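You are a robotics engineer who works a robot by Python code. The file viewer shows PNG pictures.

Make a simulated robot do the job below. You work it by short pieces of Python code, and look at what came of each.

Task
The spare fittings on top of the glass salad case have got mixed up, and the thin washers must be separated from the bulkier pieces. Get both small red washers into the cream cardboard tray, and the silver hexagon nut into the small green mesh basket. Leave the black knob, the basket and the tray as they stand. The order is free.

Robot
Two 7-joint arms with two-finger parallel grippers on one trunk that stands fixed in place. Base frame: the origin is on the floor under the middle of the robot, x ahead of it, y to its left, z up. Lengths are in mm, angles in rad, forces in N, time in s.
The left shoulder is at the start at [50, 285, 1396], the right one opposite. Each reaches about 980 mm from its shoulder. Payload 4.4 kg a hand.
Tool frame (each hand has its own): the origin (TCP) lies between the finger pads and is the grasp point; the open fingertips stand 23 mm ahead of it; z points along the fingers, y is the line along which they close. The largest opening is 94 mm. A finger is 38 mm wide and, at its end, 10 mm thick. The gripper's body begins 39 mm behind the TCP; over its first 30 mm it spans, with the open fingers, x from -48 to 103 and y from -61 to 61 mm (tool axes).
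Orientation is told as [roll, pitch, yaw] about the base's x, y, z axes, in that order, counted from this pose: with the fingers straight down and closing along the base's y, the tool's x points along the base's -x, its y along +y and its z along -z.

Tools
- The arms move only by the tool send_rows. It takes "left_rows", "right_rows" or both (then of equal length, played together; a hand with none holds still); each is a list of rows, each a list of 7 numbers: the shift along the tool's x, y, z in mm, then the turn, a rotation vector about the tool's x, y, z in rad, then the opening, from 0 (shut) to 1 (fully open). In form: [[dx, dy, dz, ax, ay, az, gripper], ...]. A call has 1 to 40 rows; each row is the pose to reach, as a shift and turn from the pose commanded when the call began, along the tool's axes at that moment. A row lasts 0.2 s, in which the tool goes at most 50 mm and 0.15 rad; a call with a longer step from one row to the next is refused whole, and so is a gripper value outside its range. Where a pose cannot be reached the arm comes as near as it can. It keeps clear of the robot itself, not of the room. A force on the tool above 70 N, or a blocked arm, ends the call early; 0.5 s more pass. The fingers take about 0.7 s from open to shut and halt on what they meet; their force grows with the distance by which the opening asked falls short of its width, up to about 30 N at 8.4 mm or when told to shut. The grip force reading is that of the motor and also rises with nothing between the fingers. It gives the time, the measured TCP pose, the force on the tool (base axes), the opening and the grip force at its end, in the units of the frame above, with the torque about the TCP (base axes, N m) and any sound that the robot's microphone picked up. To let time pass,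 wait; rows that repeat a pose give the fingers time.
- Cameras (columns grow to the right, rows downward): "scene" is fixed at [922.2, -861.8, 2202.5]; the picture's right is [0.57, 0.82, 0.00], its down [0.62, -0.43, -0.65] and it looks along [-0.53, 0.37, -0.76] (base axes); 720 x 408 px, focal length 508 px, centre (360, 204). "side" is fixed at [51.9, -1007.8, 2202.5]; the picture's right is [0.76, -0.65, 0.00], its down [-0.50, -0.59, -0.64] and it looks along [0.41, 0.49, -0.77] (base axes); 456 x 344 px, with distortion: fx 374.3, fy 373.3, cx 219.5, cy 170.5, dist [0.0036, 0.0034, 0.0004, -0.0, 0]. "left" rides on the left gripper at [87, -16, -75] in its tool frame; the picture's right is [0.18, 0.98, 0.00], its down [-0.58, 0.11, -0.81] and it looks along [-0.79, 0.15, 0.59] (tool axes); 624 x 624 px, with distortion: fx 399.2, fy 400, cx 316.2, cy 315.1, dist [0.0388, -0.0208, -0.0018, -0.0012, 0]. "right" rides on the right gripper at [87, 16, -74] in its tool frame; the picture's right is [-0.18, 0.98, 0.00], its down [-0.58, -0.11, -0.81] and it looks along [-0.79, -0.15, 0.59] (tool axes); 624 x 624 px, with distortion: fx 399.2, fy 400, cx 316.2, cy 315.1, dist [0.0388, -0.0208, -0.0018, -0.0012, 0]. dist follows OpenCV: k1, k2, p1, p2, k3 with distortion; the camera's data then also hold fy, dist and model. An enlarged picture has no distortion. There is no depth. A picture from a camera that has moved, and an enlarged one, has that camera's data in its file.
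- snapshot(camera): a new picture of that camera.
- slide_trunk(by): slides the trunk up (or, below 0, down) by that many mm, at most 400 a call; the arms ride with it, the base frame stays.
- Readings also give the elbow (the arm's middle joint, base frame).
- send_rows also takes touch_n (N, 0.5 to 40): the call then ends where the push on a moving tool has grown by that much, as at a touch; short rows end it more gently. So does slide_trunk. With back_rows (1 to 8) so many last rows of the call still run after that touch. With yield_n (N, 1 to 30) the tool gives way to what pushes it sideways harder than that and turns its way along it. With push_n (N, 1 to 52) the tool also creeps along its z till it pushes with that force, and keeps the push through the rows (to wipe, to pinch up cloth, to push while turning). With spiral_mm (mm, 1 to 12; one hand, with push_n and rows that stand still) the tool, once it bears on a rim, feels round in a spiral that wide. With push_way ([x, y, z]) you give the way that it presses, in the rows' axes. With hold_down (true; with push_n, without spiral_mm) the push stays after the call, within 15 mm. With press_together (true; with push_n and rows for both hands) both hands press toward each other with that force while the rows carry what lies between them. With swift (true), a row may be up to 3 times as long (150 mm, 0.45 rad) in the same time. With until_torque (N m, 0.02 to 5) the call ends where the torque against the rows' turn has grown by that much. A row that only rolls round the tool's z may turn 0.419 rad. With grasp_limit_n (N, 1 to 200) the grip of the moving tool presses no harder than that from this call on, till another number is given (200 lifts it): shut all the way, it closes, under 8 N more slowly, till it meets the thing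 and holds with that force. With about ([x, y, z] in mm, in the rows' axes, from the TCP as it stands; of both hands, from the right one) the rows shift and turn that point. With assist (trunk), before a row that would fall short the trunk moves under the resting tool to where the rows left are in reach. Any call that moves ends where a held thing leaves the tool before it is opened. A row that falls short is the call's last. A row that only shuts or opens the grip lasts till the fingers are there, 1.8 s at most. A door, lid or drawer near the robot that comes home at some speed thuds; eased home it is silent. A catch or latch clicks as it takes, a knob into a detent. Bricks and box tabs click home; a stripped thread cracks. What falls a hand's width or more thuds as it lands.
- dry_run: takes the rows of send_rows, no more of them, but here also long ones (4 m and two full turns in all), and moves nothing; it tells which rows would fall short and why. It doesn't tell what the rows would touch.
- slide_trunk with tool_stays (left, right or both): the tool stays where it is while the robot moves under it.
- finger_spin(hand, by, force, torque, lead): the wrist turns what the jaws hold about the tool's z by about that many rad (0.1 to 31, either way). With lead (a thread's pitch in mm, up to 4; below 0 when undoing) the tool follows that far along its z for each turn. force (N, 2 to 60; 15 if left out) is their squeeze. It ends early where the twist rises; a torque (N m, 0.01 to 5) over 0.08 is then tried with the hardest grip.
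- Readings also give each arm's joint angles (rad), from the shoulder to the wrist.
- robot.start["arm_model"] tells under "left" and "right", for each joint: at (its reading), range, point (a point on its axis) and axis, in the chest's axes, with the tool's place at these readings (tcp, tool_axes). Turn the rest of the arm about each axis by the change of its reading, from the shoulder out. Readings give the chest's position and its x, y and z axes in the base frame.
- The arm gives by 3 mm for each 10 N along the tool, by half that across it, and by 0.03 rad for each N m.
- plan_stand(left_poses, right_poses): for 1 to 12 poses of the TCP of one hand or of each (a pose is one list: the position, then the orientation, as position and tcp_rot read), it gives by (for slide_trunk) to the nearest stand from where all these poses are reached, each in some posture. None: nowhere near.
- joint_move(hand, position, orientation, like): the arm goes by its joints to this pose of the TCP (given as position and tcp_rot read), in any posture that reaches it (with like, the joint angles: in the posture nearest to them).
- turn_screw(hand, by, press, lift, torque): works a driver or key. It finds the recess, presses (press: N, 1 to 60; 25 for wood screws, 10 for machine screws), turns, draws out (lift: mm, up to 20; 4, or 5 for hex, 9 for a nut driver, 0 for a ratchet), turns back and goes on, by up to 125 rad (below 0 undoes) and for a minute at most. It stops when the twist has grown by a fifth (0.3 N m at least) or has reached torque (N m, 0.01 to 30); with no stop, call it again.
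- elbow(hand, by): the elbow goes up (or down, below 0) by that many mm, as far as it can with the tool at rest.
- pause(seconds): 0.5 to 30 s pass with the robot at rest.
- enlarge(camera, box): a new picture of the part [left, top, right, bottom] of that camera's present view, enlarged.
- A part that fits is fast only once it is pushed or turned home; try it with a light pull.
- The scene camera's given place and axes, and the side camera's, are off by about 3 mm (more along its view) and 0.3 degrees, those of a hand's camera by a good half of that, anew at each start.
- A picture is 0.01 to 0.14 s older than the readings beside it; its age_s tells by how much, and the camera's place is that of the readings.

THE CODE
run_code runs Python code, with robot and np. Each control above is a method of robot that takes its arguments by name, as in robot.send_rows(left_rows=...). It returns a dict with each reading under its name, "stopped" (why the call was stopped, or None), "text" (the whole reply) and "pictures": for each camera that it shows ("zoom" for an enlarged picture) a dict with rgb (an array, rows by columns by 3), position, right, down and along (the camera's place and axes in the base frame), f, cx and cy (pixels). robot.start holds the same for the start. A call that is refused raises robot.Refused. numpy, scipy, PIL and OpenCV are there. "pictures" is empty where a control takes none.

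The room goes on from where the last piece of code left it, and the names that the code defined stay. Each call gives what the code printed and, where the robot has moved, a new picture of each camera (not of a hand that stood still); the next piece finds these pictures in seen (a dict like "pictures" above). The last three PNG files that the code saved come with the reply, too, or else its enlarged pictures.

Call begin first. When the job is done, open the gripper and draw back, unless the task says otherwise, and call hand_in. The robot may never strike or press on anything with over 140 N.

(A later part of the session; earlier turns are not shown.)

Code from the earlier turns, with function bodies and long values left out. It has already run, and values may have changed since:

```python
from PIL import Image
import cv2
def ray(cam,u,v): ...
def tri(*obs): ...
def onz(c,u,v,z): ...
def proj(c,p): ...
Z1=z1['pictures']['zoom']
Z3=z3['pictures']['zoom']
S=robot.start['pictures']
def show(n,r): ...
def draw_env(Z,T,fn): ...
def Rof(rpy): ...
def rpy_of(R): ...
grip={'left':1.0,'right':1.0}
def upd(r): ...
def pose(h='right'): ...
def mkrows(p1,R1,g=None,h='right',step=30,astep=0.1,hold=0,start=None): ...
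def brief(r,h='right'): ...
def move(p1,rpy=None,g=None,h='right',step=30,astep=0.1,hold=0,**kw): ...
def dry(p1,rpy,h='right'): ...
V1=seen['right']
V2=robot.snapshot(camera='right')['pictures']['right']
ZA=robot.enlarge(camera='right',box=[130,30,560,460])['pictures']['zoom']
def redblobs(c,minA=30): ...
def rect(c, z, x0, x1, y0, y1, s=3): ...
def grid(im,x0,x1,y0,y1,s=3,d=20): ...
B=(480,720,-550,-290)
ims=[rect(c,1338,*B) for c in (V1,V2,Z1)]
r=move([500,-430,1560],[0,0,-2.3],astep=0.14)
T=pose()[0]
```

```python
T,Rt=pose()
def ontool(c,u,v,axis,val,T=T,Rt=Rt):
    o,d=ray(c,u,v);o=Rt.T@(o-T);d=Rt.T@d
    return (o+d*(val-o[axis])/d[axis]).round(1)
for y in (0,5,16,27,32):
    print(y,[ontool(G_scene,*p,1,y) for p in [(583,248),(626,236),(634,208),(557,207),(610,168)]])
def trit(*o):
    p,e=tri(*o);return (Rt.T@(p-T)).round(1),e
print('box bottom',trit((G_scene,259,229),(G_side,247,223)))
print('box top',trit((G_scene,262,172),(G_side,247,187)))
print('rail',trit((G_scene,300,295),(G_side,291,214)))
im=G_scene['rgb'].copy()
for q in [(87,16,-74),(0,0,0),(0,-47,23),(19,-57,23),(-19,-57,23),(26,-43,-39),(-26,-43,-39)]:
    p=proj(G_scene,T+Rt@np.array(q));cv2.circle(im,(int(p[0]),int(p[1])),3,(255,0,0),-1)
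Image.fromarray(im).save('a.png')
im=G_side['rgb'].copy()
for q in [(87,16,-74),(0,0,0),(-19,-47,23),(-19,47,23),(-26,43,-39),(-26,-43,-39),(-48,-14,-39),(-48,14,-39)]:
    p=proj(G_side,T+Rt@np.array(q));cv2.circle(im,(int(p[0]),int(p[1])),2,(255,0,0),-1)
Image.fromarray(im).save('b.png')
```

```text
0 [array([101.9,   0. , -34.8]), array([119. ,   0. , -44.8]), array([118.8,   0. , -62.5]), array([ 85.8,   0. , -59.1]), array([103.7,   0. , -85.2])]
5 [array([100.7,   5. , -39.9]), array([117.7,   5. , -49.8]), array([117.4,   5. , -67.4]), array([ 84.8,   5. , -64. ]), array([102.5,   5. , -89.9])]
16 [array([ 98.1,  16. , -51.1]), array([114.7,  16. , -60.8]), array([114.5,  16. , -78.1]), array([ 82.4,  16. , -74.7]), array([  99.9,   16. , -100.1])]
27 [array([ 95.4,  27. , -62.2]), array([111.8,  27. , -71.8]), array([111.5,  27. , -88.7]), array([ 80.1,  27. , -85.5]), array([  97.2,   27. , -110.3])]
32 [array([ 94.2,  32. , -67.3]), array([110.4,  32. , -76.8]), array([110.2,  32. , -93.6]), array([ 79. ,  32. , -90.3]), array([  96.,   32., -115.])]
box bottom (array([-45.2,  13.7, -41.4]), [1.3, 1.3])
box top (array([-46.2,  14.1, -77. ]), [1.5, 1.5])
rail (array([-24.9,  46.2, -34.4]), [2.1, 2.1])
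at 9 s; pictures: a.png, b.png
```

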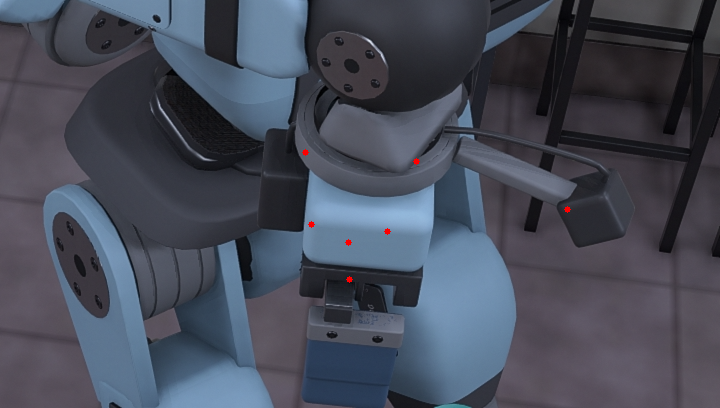

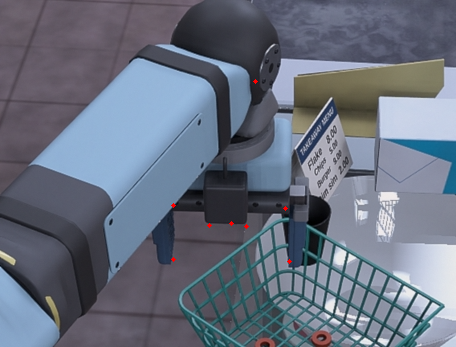

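```python
BC=np.array([596.7,-423.4]);a=np.radians(8);BU=np.array([np.cos(a),np.sin(a)]);BV=np.array([-np.sin(a),np.cos(a)])
KN=np.array([577.,-470.])
def bclear(P,z):
    q=np.abs(np.stack([(P-BC)@BU,(P-BC)@BV],-1))
    sh=max(0,(1410-z))*22/72
    h=np.array([81.7-sh-2,96.8-sh-2]);rr=18
    d=q-(h-rr)
    return float(np.min(rr-(np.linalg.norm(np.maximum(d,0),axis=-1)+np.minimum(d.max(-1),0))))
def clear(p,yaw,op=36,zt=1361):
    R=Rof([0,0,yaw])[:2,:2];out={}
    def box(x0,x1,y0,y1):
        return np.array([[x,y] for x in np.linspace(x0,x1,7) for y in np.linspace(y0,y1,7)])@R.T+p
    out['rail']=bclear(box(-27,27,-46,46),zt+36)
    out['box']=bclear(box(-48,-26,-15,15),zt+39)
    out['cam']=bclear(box(80,103,3,32),1410)
    F=box(-19,19,-op/2-14,op/2+14)
    out['fing']=bclear(F,zt-23)
    out['knob']=float(np.linalg.norm(F-KN,axis=1).min()-18)
    return {k:round(v,1) for k,v in out.items()}
W1=np.array([570.7,-390.7]);W2=np.array([621.,-418.7])
for yaw in range(-270,30,15):
    print(yaw,clear(W1,np.radians(yaw)),clear(W2,np.radians(yaw)))
```

```text
-270 {'rail': 5.2, 'box': 6.1, 'cam': 12.5, 'fing': 2.2, 'knob': 42.5} {'rail': 1.7, 'box': 30.4, 'cam': -5.5, 'fing': -1.4, 'knob': 16.5}
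-255 {'rail': 5.6, 'box': 6.3, 'cam': 24.7, 'fing': 2.4, 'knob': 41.3} {'rail': 2.1, 'box': 40.2, 'cam': -10.1, 'fing': -1.1, 'knob': 12.5}
-240 {'rail': 1.8, 'box': 5.6, 'cam': 23.3, 'fing': -0.3, 'knob': 34.9} {'rail': -1.8, 'box': 40.3, 'cam': -11.4, 'fing': -3.8, 'knob': 13.9}
-225 {'rail': 1.5, 'box': 8.4, 'cam': 29.3, 'fing': -0.5, 'knob': 27.9} {'rail': -2.0, 'box': 43.1, 'cam': -5.4, 'fing': -4.0, 'knob': 17.4}
-210 {'rail': 2.0, 'box': 8.4, 'cam': 21.6, 'fing': -0.1, 'knob': 24.5} {'rail': 1.4, 'box': 49.1, 'cam': -24.3, 'fing': -1.7, 'knob': 16.4}
-195 {'rail': 1.9, 'box': 5.4, 'cam': 7.3, 'fing': -0.1, 'knob': 25.6} {'rail': 8.2, 'box': 51.3, 'cam': -38.7, 'fing': 3.0, 'knob': 12.7}
-180 {'rail': 5.5, 'box': 5.8, 'cam': -0.7, 'fing': 2.5, 'knob': 29.3} {'rail': 17.9, 'box': 51.7, 'cam': -46.6, 'fing': 9.7, 'knob': 13.6}
-165 {'rail': 5.9, 'box': 6.0, 'cam': -5.2, 'fing': 2.7, 'knob': 28.3} {'rail': 18.6, 'box': 51.9, 'cam': -51.1, 'fing': 10.2, 'knob': 19.3}
-150 {'rail': 2.1, 'box': 5.3, 'cam': -6.6, 'fing': 0.0, 'knob': 24.6} {'rail': 8.7, 'box': 51.2, 'cam': -52.5, 'fing': 3.4, 'knob': 26.8}
-135 {'rail': 1.8, 'box': 8.1, 'cam': -0.8, 'fing': -0.2, 'knob': 25.3} {'rail': 1.8, 'box': 52.2, 'cam': -46.5, 'fing': -1.4, 'knob': 30.7}
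-120 {'rail': 1.7, 'box': 14.1, 'cam': -20.5, 'fing': -0.4, 'knob': 30.3} {'rail': -1.9, 'box': 46.0, 'cam': -33.6, 'fing': -3.9, 'knob': 29.5}
-105 {'rail': 1.6, 'box': 22.9, 'cam': -34.8, 'fing': -0.4, 'knob': 38.2} {'rail': -1.9, 'box': 43.0, 'cam': -15.4, 'fing': -3.9, 'knob': 24.0}
-90 {'rail': 5.2, 'box': 33.9, 'cam': -42.8, 'fing': 2.2, 'knob': 42.5} {'rail': 1.7, 'box': 40.7, 'cam': -8.1, 'fing': -1.4, 'knob': 16.5}
-75 {'rail': 5.6, 'box': 43.7, 'cam': -47.3, 'fing': 2.4, 'knob': 41.3} {'rail': 2.1, 'box': 31.2, 'cam': -12.6, 'fing': -1.1, 'knob': 12.5}
-60 {'rail': 1.8, 'box': 51.3, 'cam': -48.7, 'fing': -0.3, 'knob': 34.9} {'rail': -1.8, 'box': 20.0, 'cam': -14.0, 'fing': -3.8, 'knob': 13.9}
-45 {'rail': 1.5, 'box': 57.0, 'cam': -42.7, 'fing': -0.5, 'knob': 27.9} {'rail': -2.0, 'box': 11.1, 'cam': -8.0, 'fing': -4.0, 'knob': 17.4}
-30 {'rail': 2.0, 'box': 50.8, 'cam': -34.2, 'fing': -0.1, 'knob': 24.5} {'rail': 1.4, 'box': 4.9, 'cam': 4.9, 'fing': -1.7, 'knob': 16.4}
-15 {'rail': 1.9, 'box': 47.8, 'cam': -35.2, 'fing': -0.1, 'knob': 25.6} {'rail': 8.2, 'box': 1.9, 'cam': 10.8, 'fing': 3.0, 'knob': 12.7}
0 {'rail': 5.5, 'box': 44.5, 'cam': -43.1, 'fing': 2.5, 'knob': 29.3} {'rail': 17.9, 'box': 2.3, 'cam': 2.8, 'fing': 9.7, 'knob': 13.6}
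15 {'rail': 5.9, 'box': 35.0, 'cam': -47.6, 'fing': 2.7, 'knob': 28.3} {'rail': 18.6, 'box': 2.5, 'cam': -1.7, 'fing': 10.2, 'knob': 19.3}
at 9 s; pictures: none, as the robot has not moved
```

```python
Y1=np.radians(-172)
dry([574.5,-390,1480],[0,0,Y1])
r=move([574.5,-390,1480],[0,0,Y1],g=0.0,hold=3)
C0=robot.snapshot(camera='right')['pictures']['right'];T,Rt=pose()
ZF=robot.enlarge(camera='right',box=[230,130,430,330])['pictures']['zoom']
p=proj(S['scene'],T+[0,0,0])
G1=robot.enlarge(camera='scene',box=[int(p[0]-90),int(p[1]-55),int(p[0]+90),int(p[1]+55)])['pictures']['zoom']
im=ZF['rgb'].copy()
for q in [(19,0,23),(-19,0,23),(19,10,23),(19,-10,23),(0,0,0),(19,0,0),(19,0,-20)]:
    p=proj(ZF,T+Rt@np.array(q));cv2.circle(im,(int(round(p[0])),int(round(p[1]))),3,(255,0,0),-1)
Image.fromarray(im).save('a.png');Image.fromarray(G1['rgb']).save('b.png')
```

```text
every row is in reach
t 11.5 stop None pos [573.5, -390.8, 1478.9] rot [0.003, -0.004, -3.0] F [0.8, 0.2, 0.4] T [0.01, -0.01, 0.0] w 0.0 gf 21.4 elbow [214.3, -569.7, 1659.8]
at 11 s; pictures: scene, right, side, a.png, b.png
```

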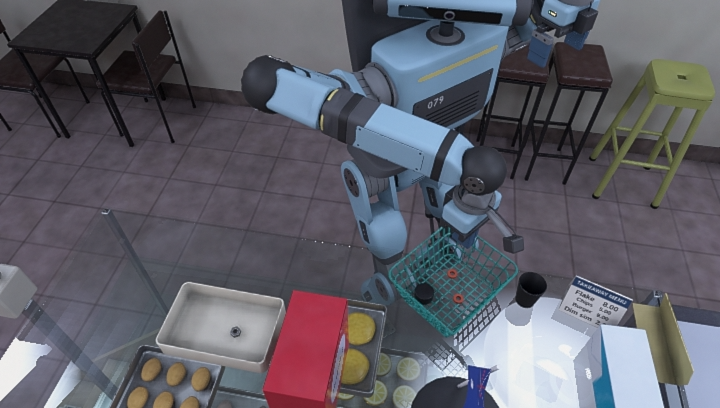

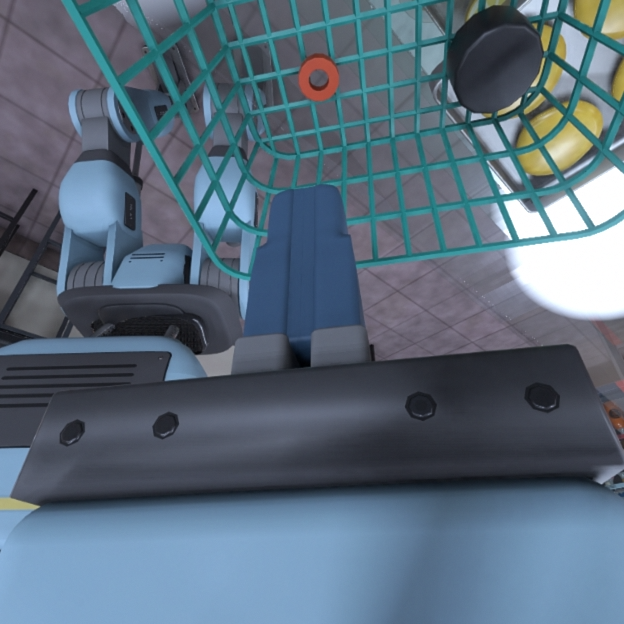

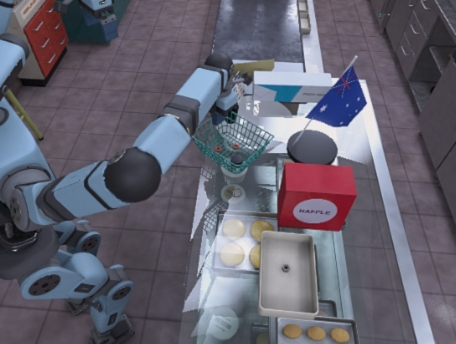

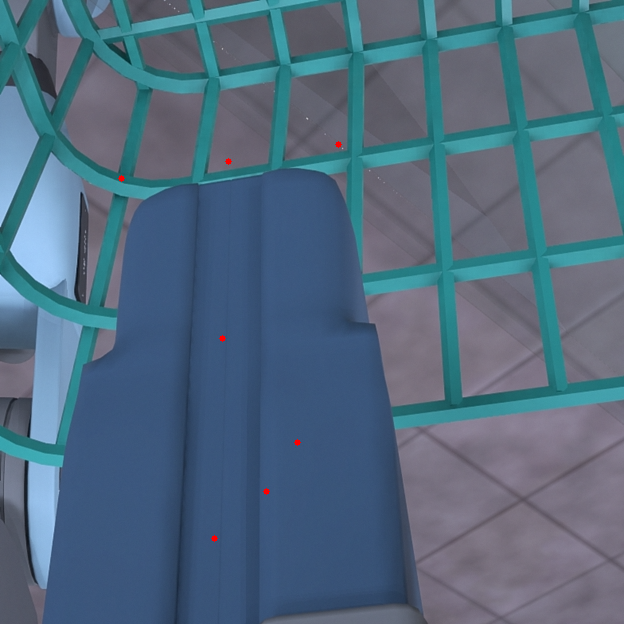

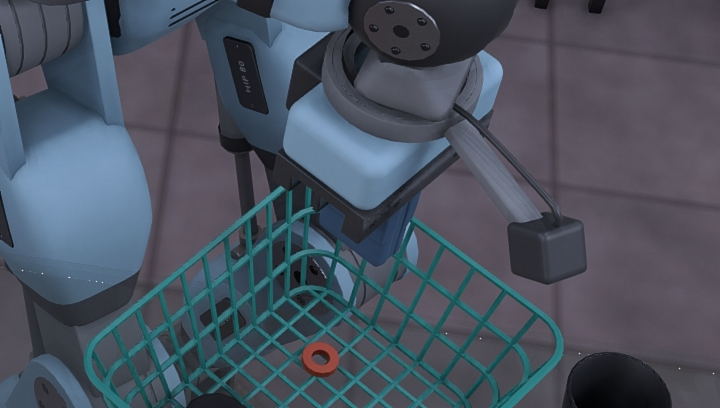

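```python
ZW0=robot.enlarge(camera='right',box=[265,25,375,135])['pictures']['zoom']
r=move([574.5,-390,1430],[0,0,Y1],g=36/94,hold=2)
C1=robot.snapshot(camera='right')['pictures']['right']
b=[x for x in redblobs(C1)];print(b)
p=proj(C1,[570.7,-390.7,1343]);print(p)
ZW1=robot.enlarge(camera='right',box=[int(p[0]-55),int(p[1]-55),int(p[0]+55),int(p[1]+55)])['pictures']['zoom']
```

```text
t 12.7 stop None pos [575.6, -390.1, 1430.5] rot [-0.004, 0.004, -3.0] F [-0.5, 0.2, -0.3] T [0.0, -0.01, 0.0] w 36.1 gf 0.1 elbow [223.7, -576.5, 1643.5]
[(array([399.8,  11.1]), array([374,   0,  56,  25, 926], dtype=int32)), (array([320.4, 137.9]), array([ 298,  116,   46,   46, 1264], dtype=int32))]
[323.44693092 133.36483908]
at 13 s; pictures: scene, right, side, 032_zoom.png, 035_zoom.png
```

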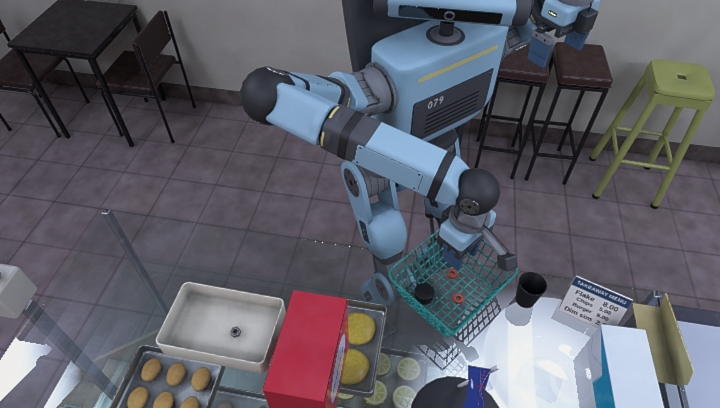

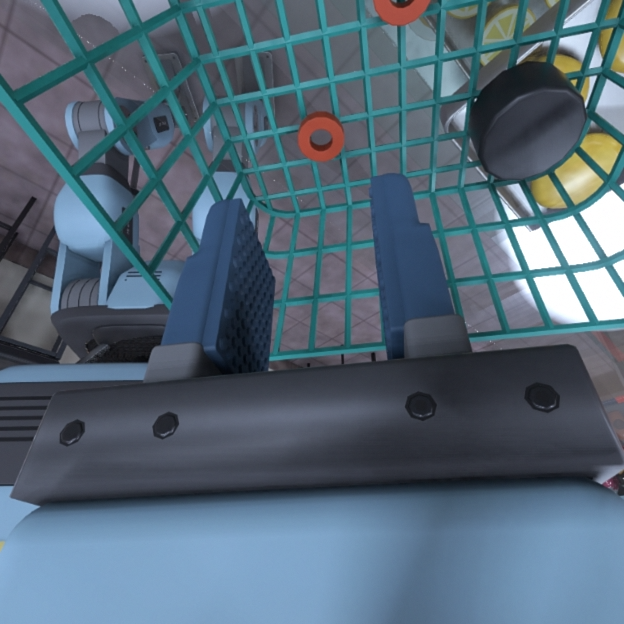

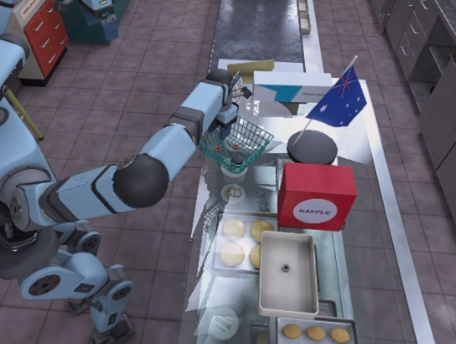

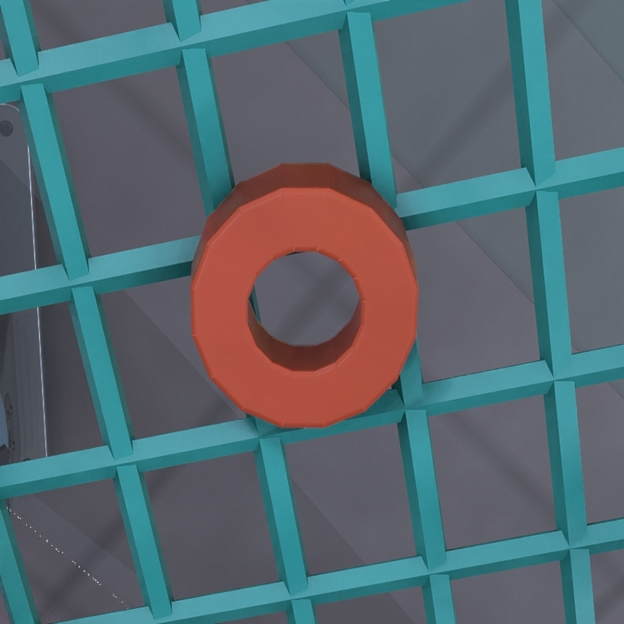

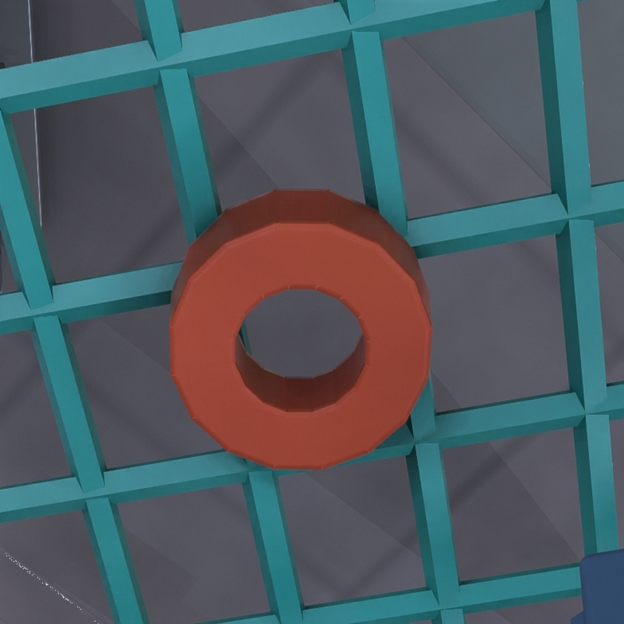

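```python
print(tri((ZW0,305.5,310),(ZW1,302,349),(V1,383,31),(ZA,378,186),(Z3,397,172)))
print(tri((ZW0,305.5,310),(ZW1,302,349)))
for z in (1341,1343,1345):
    print(z,onz(ZW0,305.5,310,z),onz(ZW1,302,349,z),onz(V1,383,31,z), 'dia',np.linalg.norm(onz(ZW1,171,346,z)-onz(ZW1,431,346,z)))
top=onz(ZW1,300,223,1343.5)
for dz in range(2,8): print(dz,proj(ZW1,top-[0,0,dz]))
```

```text
(array([ 570.1, -391.2, 1346.5]), [1.3, 1.4, 0.9, 0.2, 0.6])
(array([ 571.5, -391.1, 1349.5]), [1.3, 1.3])
1341 [ 567.7 -392.4 1341. ] [ 566.6 -389.6 1341. ] [ 572.9 -391.2 1341. ] dia 19.91607391028661
1343 [ 568.6 -392.4 1343. ] [ 567.8 -389.7 1343. ] [ 572.2 -391.3 1343. ] dia 19.612496016570624
1345 [ 569.5 -392.4 1345. ] [ 569.  -389.7 1345. ] [ 571.5 -391.5 1345. ] dia 19.51640335717624
2 [299.4730039  208.19496777]
3 [299.47492281 201.1684453 ]
4 [299.47682808 194.19187065]
5 [299.47871986 187.26471312]
6 [299.48059828 180.3864495 ]
7 [299.48246349 173.55656397]
at 13 s; pictures: none, as the robot has not moved
```

```python
def rel(d,rv=(0,0,0),g=None,h='right',step=20,hold=0,**kw):
    d=np.array(d,float);rv=np.array(rv,float)
    n=int(max(1,np.ceil(np.linalg.norm(d)/step),np.ceil(np.linalg.norm(rv)/0.1)))
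    if g is not None: grip[h]=g
    rows=[[float(x) for x in list(d*i/n)+list(rv*i/n)+[grip[h]]] for i in range(1,n+1)]
    rows+=[rows[-1]]*hold
    r=upd(robot.send_rows(**{h+'_rows':rows},**kw));brief(r,h);return r
def intool(c,u,v,z):
    T,Rt=pose();return (Rt.T@(onz(c,u,v,z)-T)).round(1)
print(intool(ZW1,302,349,1345.5))
q=intool(ZW1,302,349,1345.5)
r=rel([q[0]+4,q[1],45],touch_n=3,step=10)
def look(P,half=55):
    C=robot.snapshot(camera='right')['pictures']['right'];p=proj(C,P)
    p=np.clip(p,half,623-half)
    return robot.enlarge(camera='right',box=[int(p[0]-half),int(p[1]-half),int(p[0]+half),int(p[1]+half)])['pictures']['zoom']
def fixed(cam,P,w=60):
    p=proj(S[cam],P);asp=408/720 if cam=='scene' else 344/456
    H,W=S[cam]['rgb'].shape[:2]
    p=[np.clip(p[0],w,W-w),np.clip(p[1],w*asp,H-w*asp)]
    return robot.enlarge(camera=cam,box=[int(p[0]-w),int(p[1]-w*asp),int(p[0]+w),int(p[1]+w*asp)])['pictures']['zoom']
ZW2=look([570,-390.7,1345.5],100)
g=fixed('scene',[575,-390,1410],90);g=fixed('side',[575,-390,1410],55)
```

```text
[-6.5 -0.9 85. ]
t 14.9 stop None pos [573.4, -390.9, 1385.5] rot [-0.004, 0.004, -3.0] F [0.7, -0.5, 0.5] T [0.0, -0.02, 0.02] w 36.1 gf 0.1 elbow [228.4, -580.9, 1634.6]
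at 15 s; pictures: scene, right, side, 039_zoom.png, 040_zoom.png, 041_zoom.png
```

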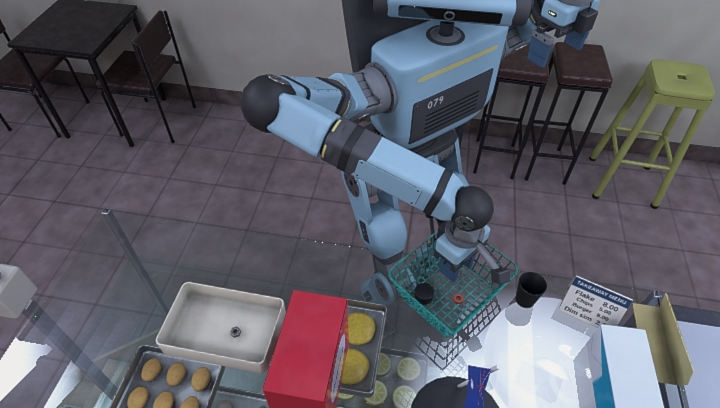

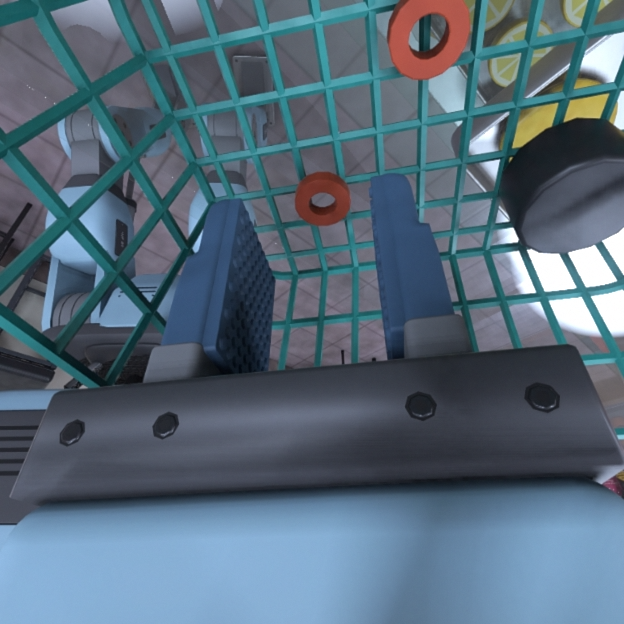

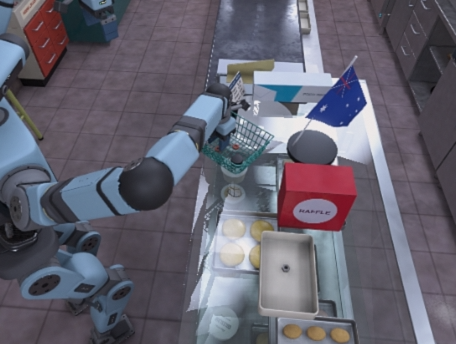

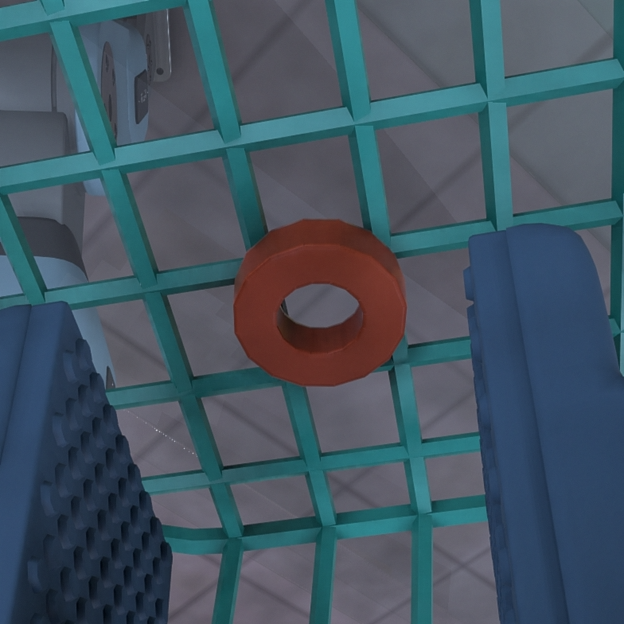

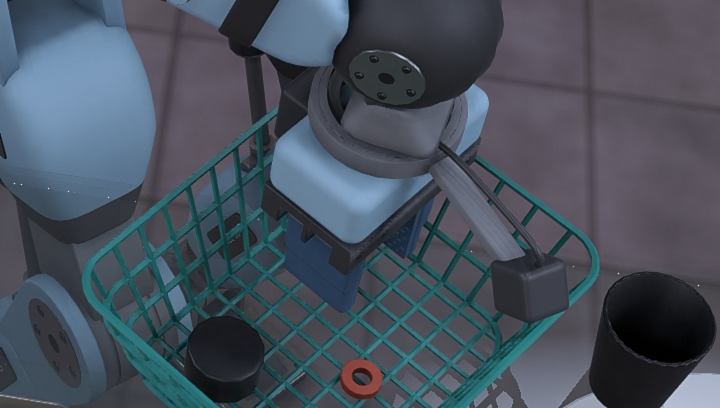

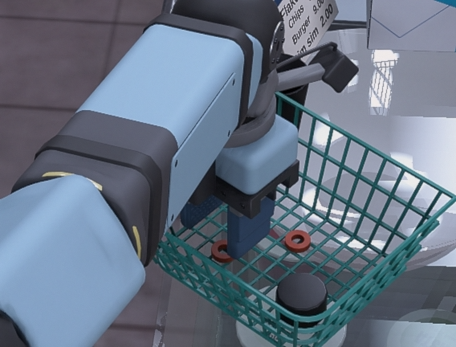

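```python
print(intool(ZW2,321,317,1345.5), tri((ZW2,321,317),(ZW1,302,349)))
q=intool(ZW2,321,317,1345.5)
r=rel([0,q[1],15],touch_n=2.5,step=4)
if not r['stopped']:
    r=rel([0,0,11],touch_n=2,step=1)
print(r['text'])
ZW3=look([570,-390.7,1345.5],110)
```

```text
[-4.3  0.4 40. ] (array([ 569.1, -390.7, 1345.2]), [1.0, 1.0])
t 16.5 stop stopped in row 4 (right hand): the force on the tool changed by as much as was asked; the commanded pose now lies on the row's line, as far along as the tool got pos [572.4, -390.4, 1371.9] rot [-0.004, 0.002, -3.0] F [0.7, -0.2, 0.0] T [0.05, 0.02, -0.02] w 36.1 gf 0.0 elbow [234.0, -582.7, 1629.7]
time_s: 16.5
left_position: [427.9, -60.8, 1674.3]
left_tcp_rot: [-0.001, -0.003, -0.001]
left_ft_force: [0.7, -0.2, -0.7]
left_wrist_torque: [0.01, 0.0, 0.02]
left_gripper_width: 94.4
left_grasp_force: 0.1
left_joint angles: [2.447, 0.099, -1.592, 1.309, -0.728, 1.829, -1.824]
left_elbow: [319.6, 307.9, 1717.3]
right_position: [572.4, -390.4, 1371.9]
right_tcp_rot: [-0.004, 0.002, -3.0]
right_ft_force: [0.7, -0.2, 0.0]
right_wrist_torque: [0.05, 0.02, -0.02]
right_gripper_width: 36.1
right_grasp_force: 0.0
right_joint angles: [-0.609, 2.33, 0.572, 1.77, -0.993, 1.297, 0.412]
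right_elbow: [234.0, -582.7, 1629.7]
right joints allow a turn about the tool's z of: [2.618, -3.491]
trunk travel left (down, up): [-476.0, 88.0]
chest position: [0.7, -0.6, 1396.9]
chest axes: [[1.0, 0.0, 0.0], [0.0, 1.0, 0.0], [0.0, 0.0, 1.0]]
stopped in row 4 (right hand): the force on the tool changed by as much as was asked; the commanded pose now lies on the row's line, as far along as the tool got
at 17 s; pictures: scene, right, side, 045_zoom.png
```

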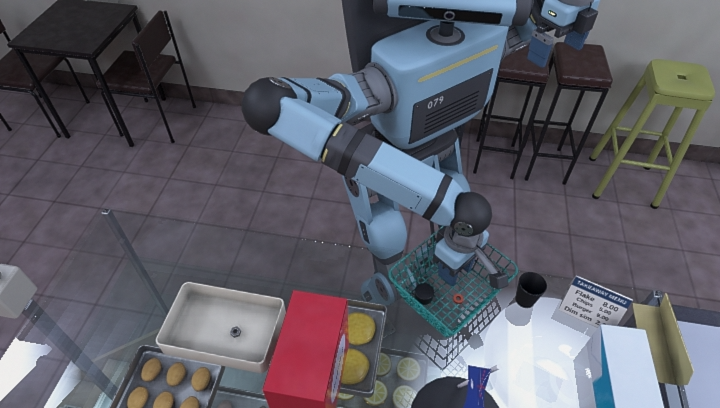

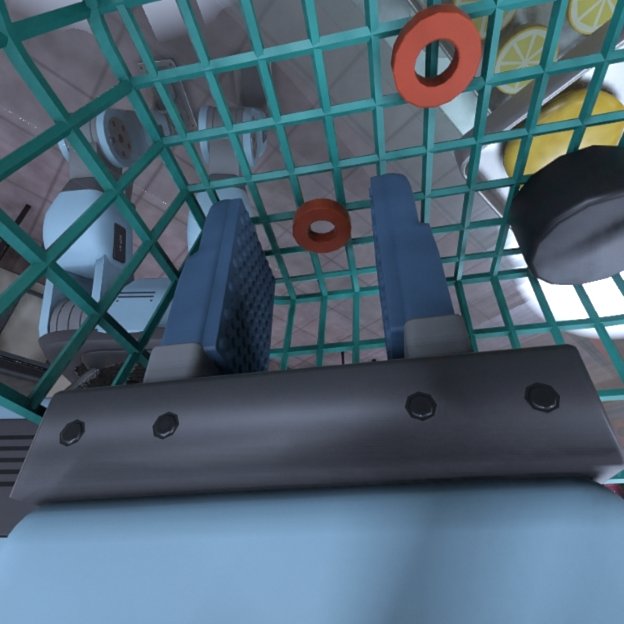

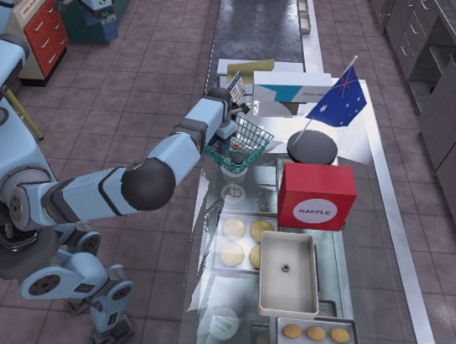

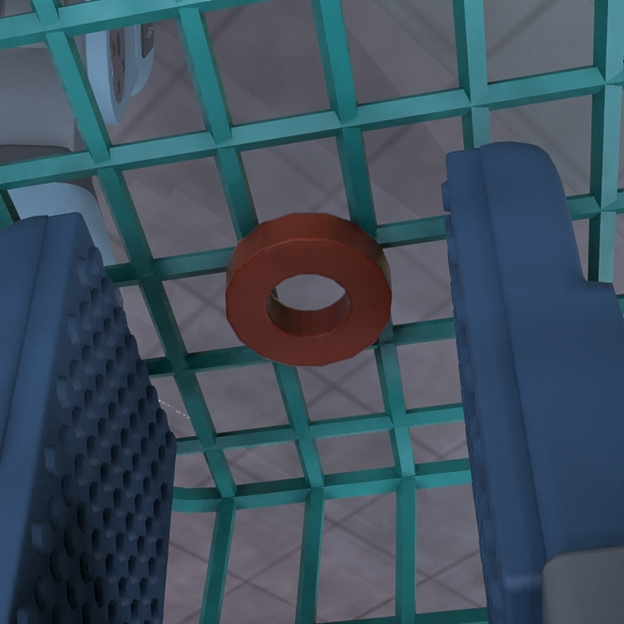

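```python
r=upd(robot.pause(seconds=1));brief(r)
z1b=robot.enlarge(camera='scene',box=[380,205,530,355])['pictures']['zoom']
def teal(c):
    im=c['rgb'].astype(int);return ((im[...,1]-im[...,0]>35)&(im[...,1]>im[...,2]-8))
m0=teal(Z1);m1=teal(z1b)
o=np.zeros(Z1['rgb'].shape,np.uint8);o[...,0]=m0*255;o[...,1]=m1*255;o[...,2]=m1*255
Image.fromarray(o).save('a.png')
g1=fixed('scene',[560,-370,1410],55);Image.fromarray(g1['rgb']).save('b.png')
C=robot.snapshot(camera='right')['pictures']['right']
g2=robot.enlarge(camera='right',box=[0,280,240,520])['pictures']['zoom'];Image.fromarray(g2['rgb']).save('c.png')
T,Rt=pose();print(clear(T[:2],-3.0,36,T[2]))
```

```text
t 17.5 stop None pos [572.4, -390.3, 1372.0] rot [-0.004, 0.004, -3.0] F [-0.5, 0.4, 0.5] T [-0.02, 0.01, -0.03] w 36.1 gf 0.0 elbow [234.0, -582.7, 1629.7]
{'rail': 12.0, 'box': 12.2, 'cam': -3.9, 'fing': 8.0, 'knob': 29.6}
at 18 s; pictures: scene, side, a.png, b.png, c.png
```

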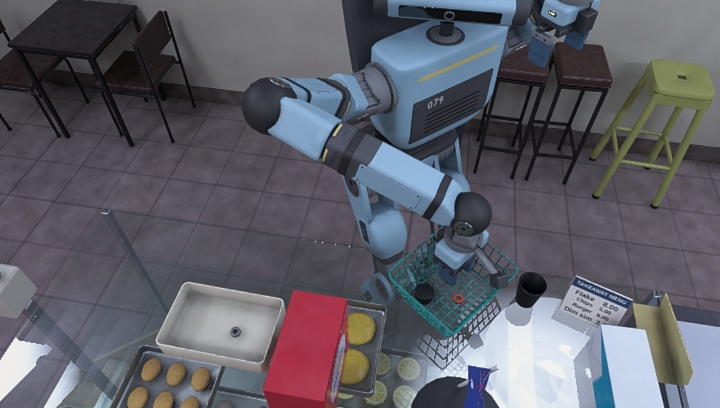

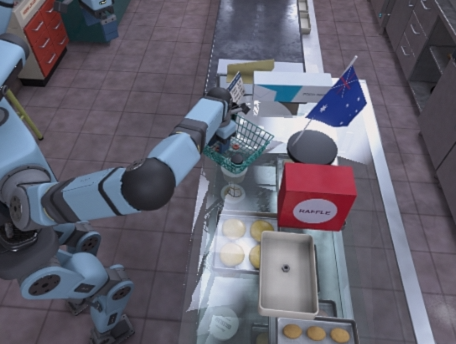

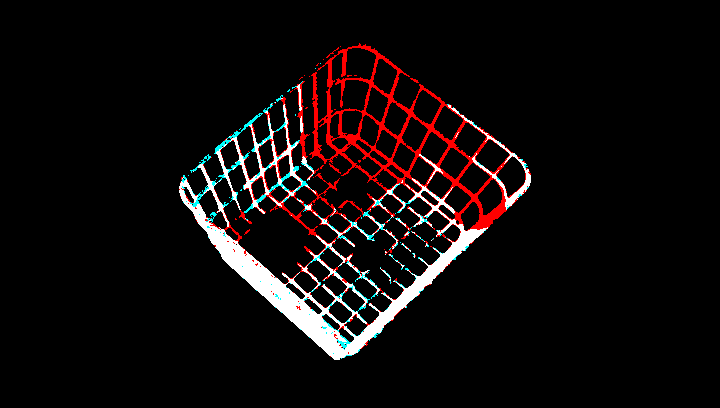

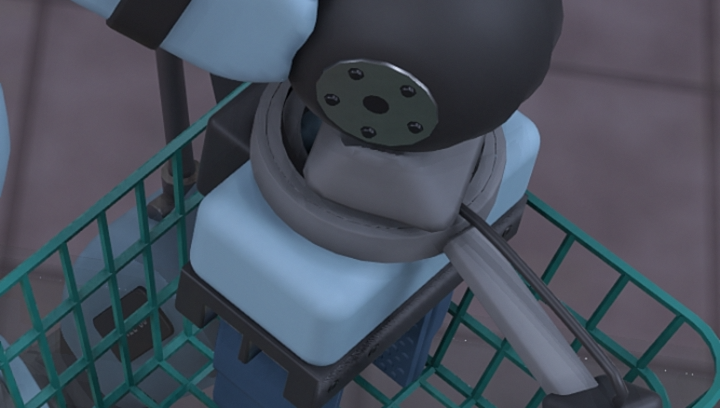

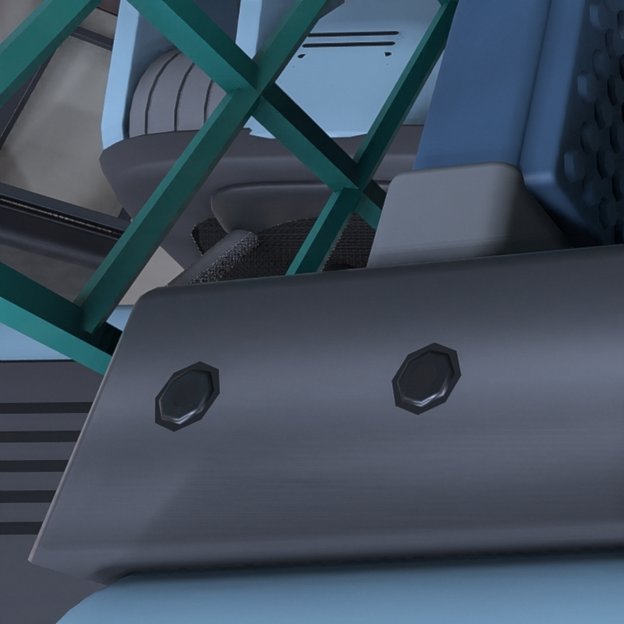

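```python
for i in range(4):
    r=rel([0,0,1],touch_n=3,step=0.5,hold=3)
    if r['stopped'] or np.linalg.norm(r['right_ft_force'])>1.8: break
```

```text
t 18.7 stop None pos [572.2, -390.1, 1371.7] rot [-0.009, 0.002, -2.998] F [0.7, -0.1, 3.2] T [0.15, 0.11, -0.01] w 36.1 gf 0.0 elbow [234.0, -582.7, 1629.7]
at 19 s; pictures: scene, side
```

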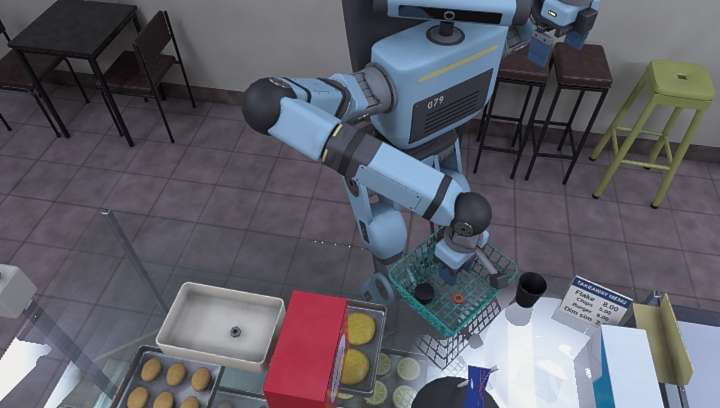

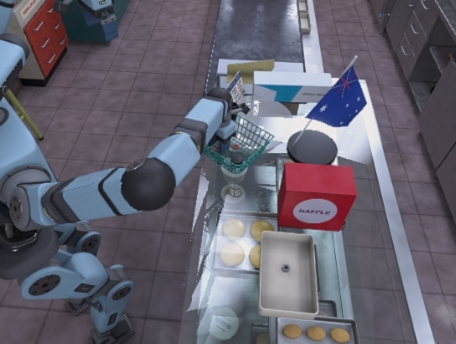

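```python
T,Rt=pose()
print('rail end -y',ontool(g2,143,294,0,26,T,Rt),ontool(g2,30,562,0,26,T,Rt), ontool(g2,143,294,2,-39,T,Rt))
print('rail end +y',ontool(C,576,346,0,26,T,Rt),ontool(C,576,346,2,-39,T,Rt))
print('rim',intool(g2,0,285,1410),intool(g2,105,350,1410))
print('rim earlier',[onz(C1,*p,1410) for p in [(0,90),(160,292)]],[onz(C0,*p,1410) for p in [(75,5),(200,237),(400,259),(560,238)]])
for c,ps in ((C1,[(0,90),(160,292)]),(C0,[(75,5),(200,237),(400,259),(560,238)])):
    for p in ps:
        P=onz(c,*p,1410)[:2]-BC;print(round(P@BU,1),round(P@BV,1))
r=rel([0,0,-4],step=2)
```

```text
rail end -y [ 26.  -48.6 -39.7] [ 26.  -48.9 -58.5] [ 24.7 -49.9 -39. ]
rail end +y [ 26.   45.4 -40.2] [ 23.8  46.5 -39. ]
rim [ 26.  -62.2 -37.7] [ 13.  -63.4 -37.7]
rim earlier [array([ 621. , -318.3, 1410. ]), array([ 549. , -328.7, 1410. ])] [array([ 621. , -323.3, 1410. ]), array([ 531. , -334.2, 1410. ]), array([ 512.2, -431. , 1410. ]), array([ 522.7, -504.9, 1410. ])]
38.7 100.7
-34.1 100.4
38.0 95.7
-52.6 97.5
-84.7 4.2
-84.6 -70.4
t 19.4 stop None pos [571.6, -390.9, 1373.6] rot [-0.005, 0.003, -2.998] F [-0.4, 0.4, 0.4] T [-0.03, -0.01, 0.02] w 36.1 gf 0.0 elbow [234.1, -580.1, 1630.1]
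at 19 s; pictures: scene, right, side
```

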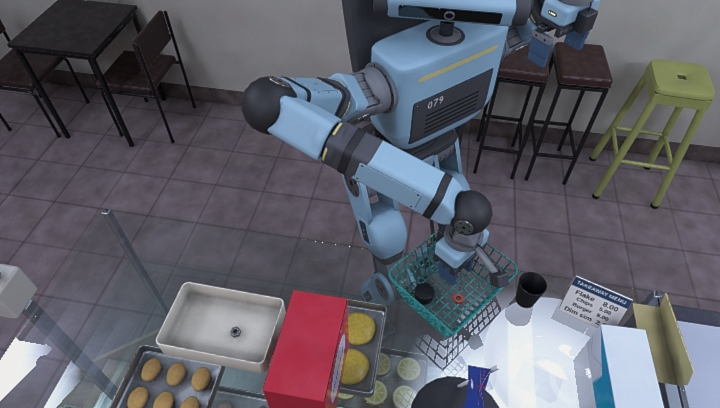

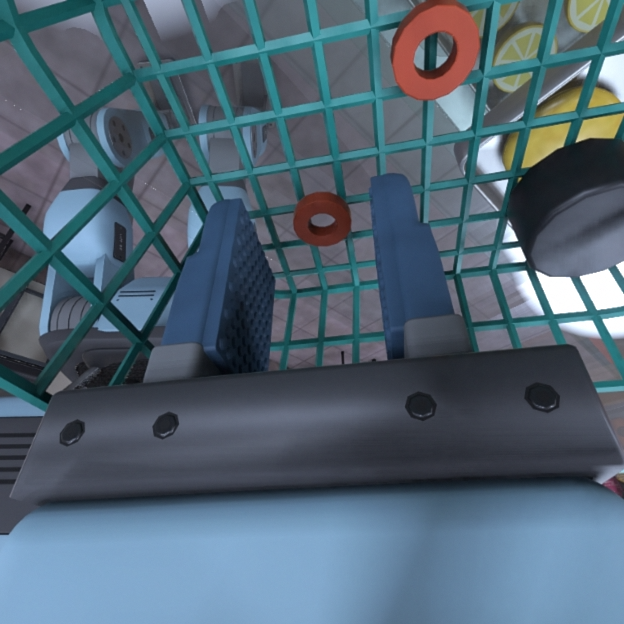

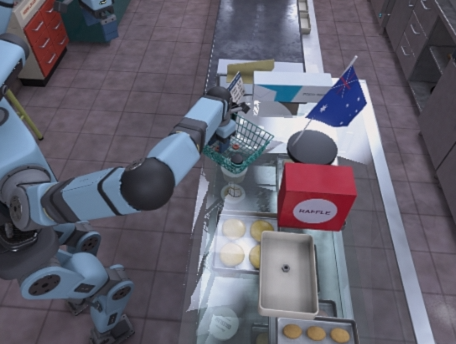

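```python
r=rel([0,0,-3],g=54/94,hold=2)
r=rel([6,10,0],step=5,touch_n=3)
r=rel([0,0,16],step=1,touch_n=2)
ZW4=look([570,-390.7,1345.5],130)
```

```text
t 20.1 stop None pos [572.4, -390.6, 1377.5] rot [-0.005, 0.003, -2.998] F [-0.3, 0.0, -0.2] T [0.0, 0.03, 0.01] w 53.7 gf 0.0 elbow [230.6, -581.3, 1631.8]
t 21.2 stop None pos [578.9, -399.3, 1377.7] rot [-0.005, 0.003, -2.998] F [-0.7, 0.6, 0.5] T [0.03, -0.01, 0.0] w 53.7 gf 0.1 elbow [236.4, -586.7, 1630.2]
t 24.7 stop None pos [580.5, -398.5, 1361.7] rot [-0.005, 0.003, -2.998] F [0.7, -0.3, 0.4] T [-0.01, 0.03, -0.02] w 53.7 gf 0.1 elbow [238.4, -581.6, 1625.7]
at 25 s; pictures: scene, right, side, 061_zoom.png
```

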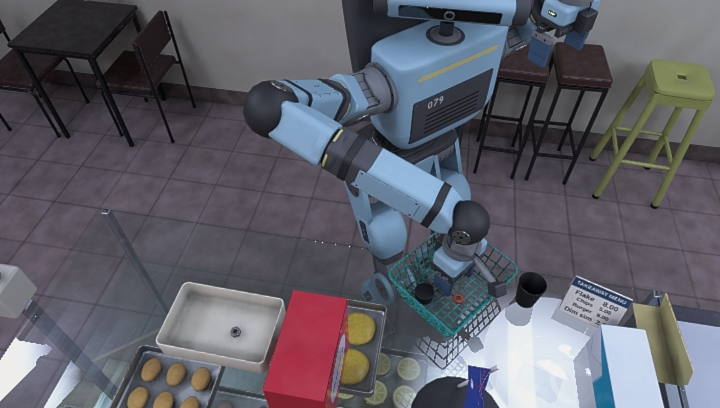

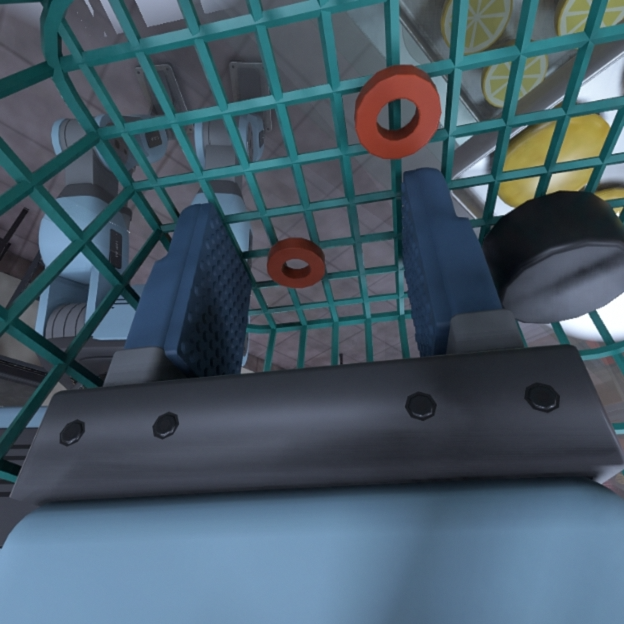

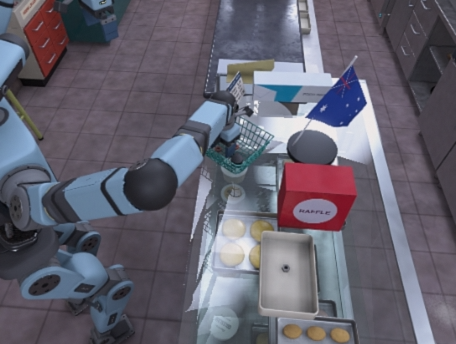

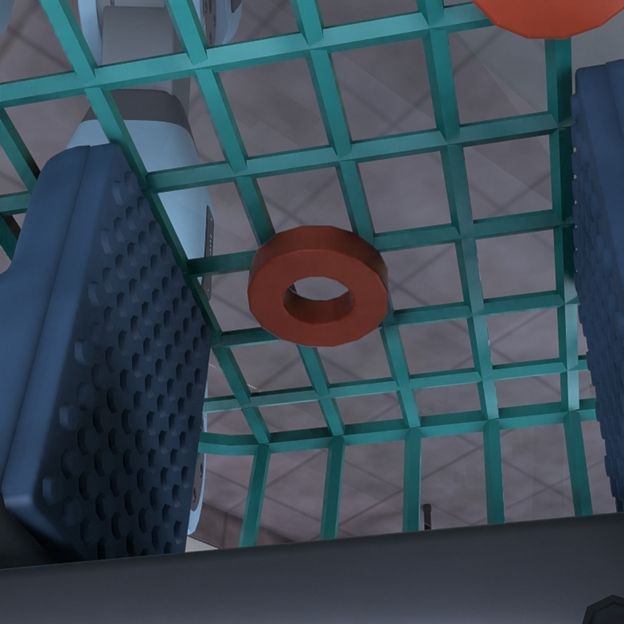

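```python
print(intool(ZW4,318,299,1345))
r=rel([0,0,4],step=0.5,touch_n=2)
r=upd(robot.pause(seconds=0.8));brief(r)
```

```text
[-7.7 -7.9 16.7]
t 26.0 stop stopped in row 4 (right hand): the force on the tool changed by as much as was asked; the commanded pose now lies on the row's line, as far along as the tool got pos [580.5, -398.4, 1361.7] rot [-0.003, 0.001, -2.998] F [1.3, 0.2, 0.1] T [0.0, 0.04, 0.05] w 53.7 gf 0.2 elbow [238.4, -581.8, 1626.6]
t 26.8 stop None pos [580.5, -398.4, 1361.7] rot [-0.003, 0.003, -2.998] F [0.0, -0.3, 0.6] T [0.0, 0.01, 0.0] w 53.7 gf 0.2 elbow [236.0, -583.9, 1626.1]
at 27 s; pictures: scene, side
```

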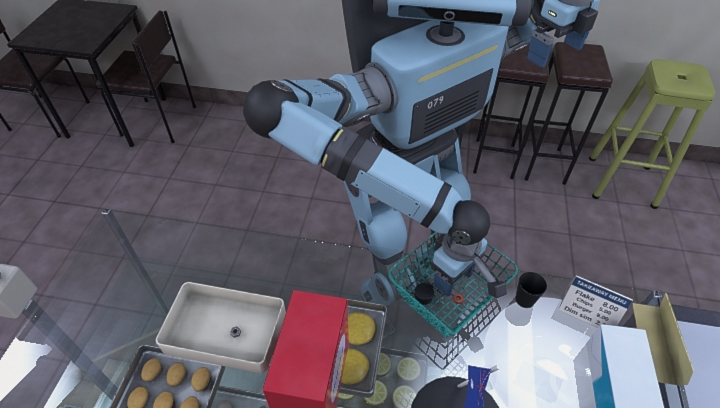

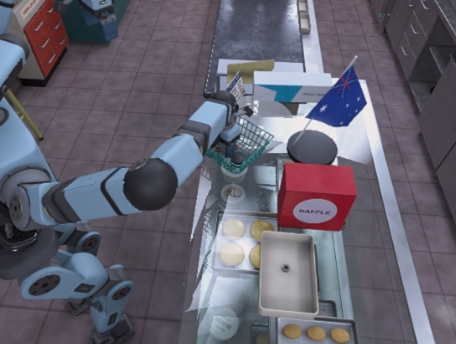

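```python
def closeon(w0,w1,dz=-0.6,n=8,limit=15):
    rows=[[0,0,dz,0,0,0,w0/94]]*2+[[0,0,dz,0,0,0,float(w/94)] for w in np.linspace(w0,w1,n+1)[1:]]
    grip['right']=w1/94
    r=upd(robot.send_rows(right_rows=rows,grasp_limit_n=limit));brief(r);return r
r=closeon(54,26)
ZW5=look([570,-395,1345.5],130)
```

```text
t 28.9 stop None pos [580.5, -398.4, 1361.8] rot [-0.003, 0.003, -2.998] F [-0.1, -0.6, -0.4] T [0.04, 0.01, 0.0] w 26.0 gf 0.0 elbow [238.4, -581.1, 1626.4]
at 29 s; pictures: scene, right, side, 068_zoom.png
```

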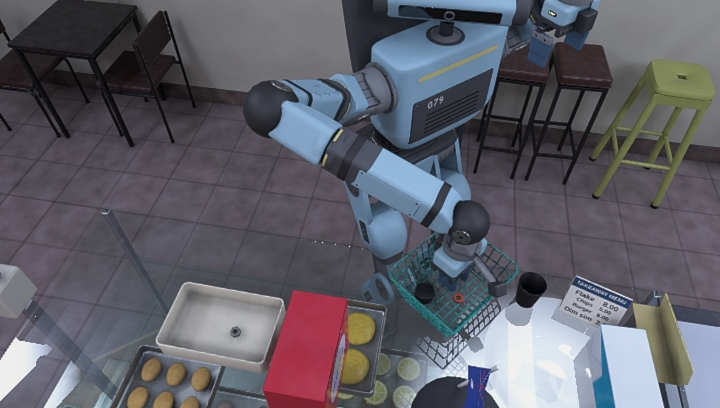

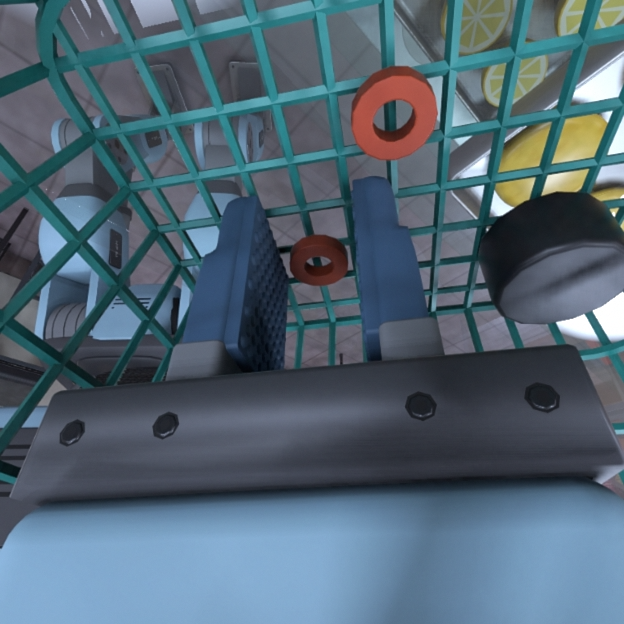

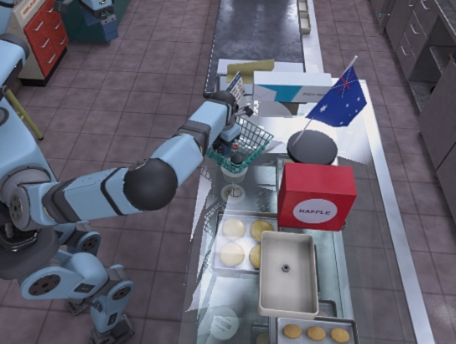

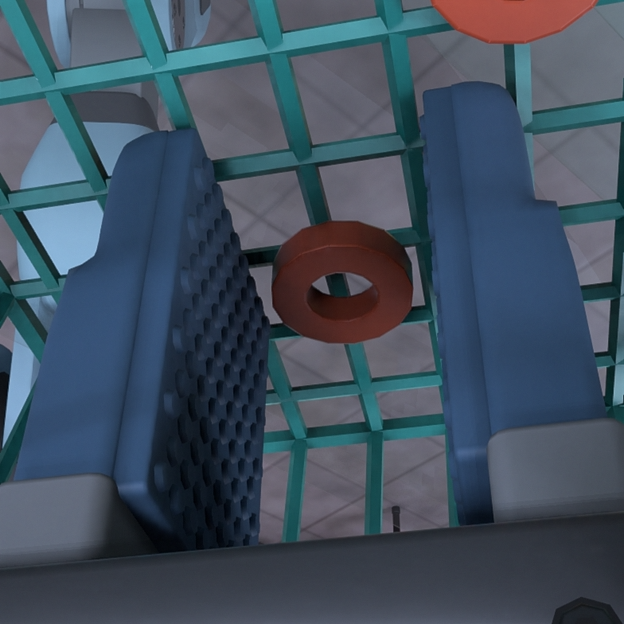

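```python
rows=[[0,0,0,0,0,0,w/94] for w in (22,18,14,8,0,0)]
grip['right']=0.0
r=upd(robot.send_rows(right_rows=rows,grasp_limit_n=15));brief(r)
r=rel([0,0,-20],step=4)
T,Rt=pose()
ZW6=look(T+Rt@np.array([-7,0,20]),110)
```

```text
t 30.3 stop None pos [580.5, -398.4, 1361.8] rot [-0.003, 0.003, -2.998] F [0.2, 0.0, -0.4] T [-0.03, -0.05, 0.01] w 19.2 gf 13.2 elbow [238.4, -581.1, 1626.4]
t 31.8 stop None pos [581.2, -399.4, 1383.1] rot [-0.003, 0.003, -2.998] F [-0.5, -0.1, 0.1] T [0.0, 0.02, 0.0] w 19.2 gf 13.4 elbow [232.9, -580.3, 1632.9]
at 32 s; pictures: scene, right, side, 073_zoom.png
```

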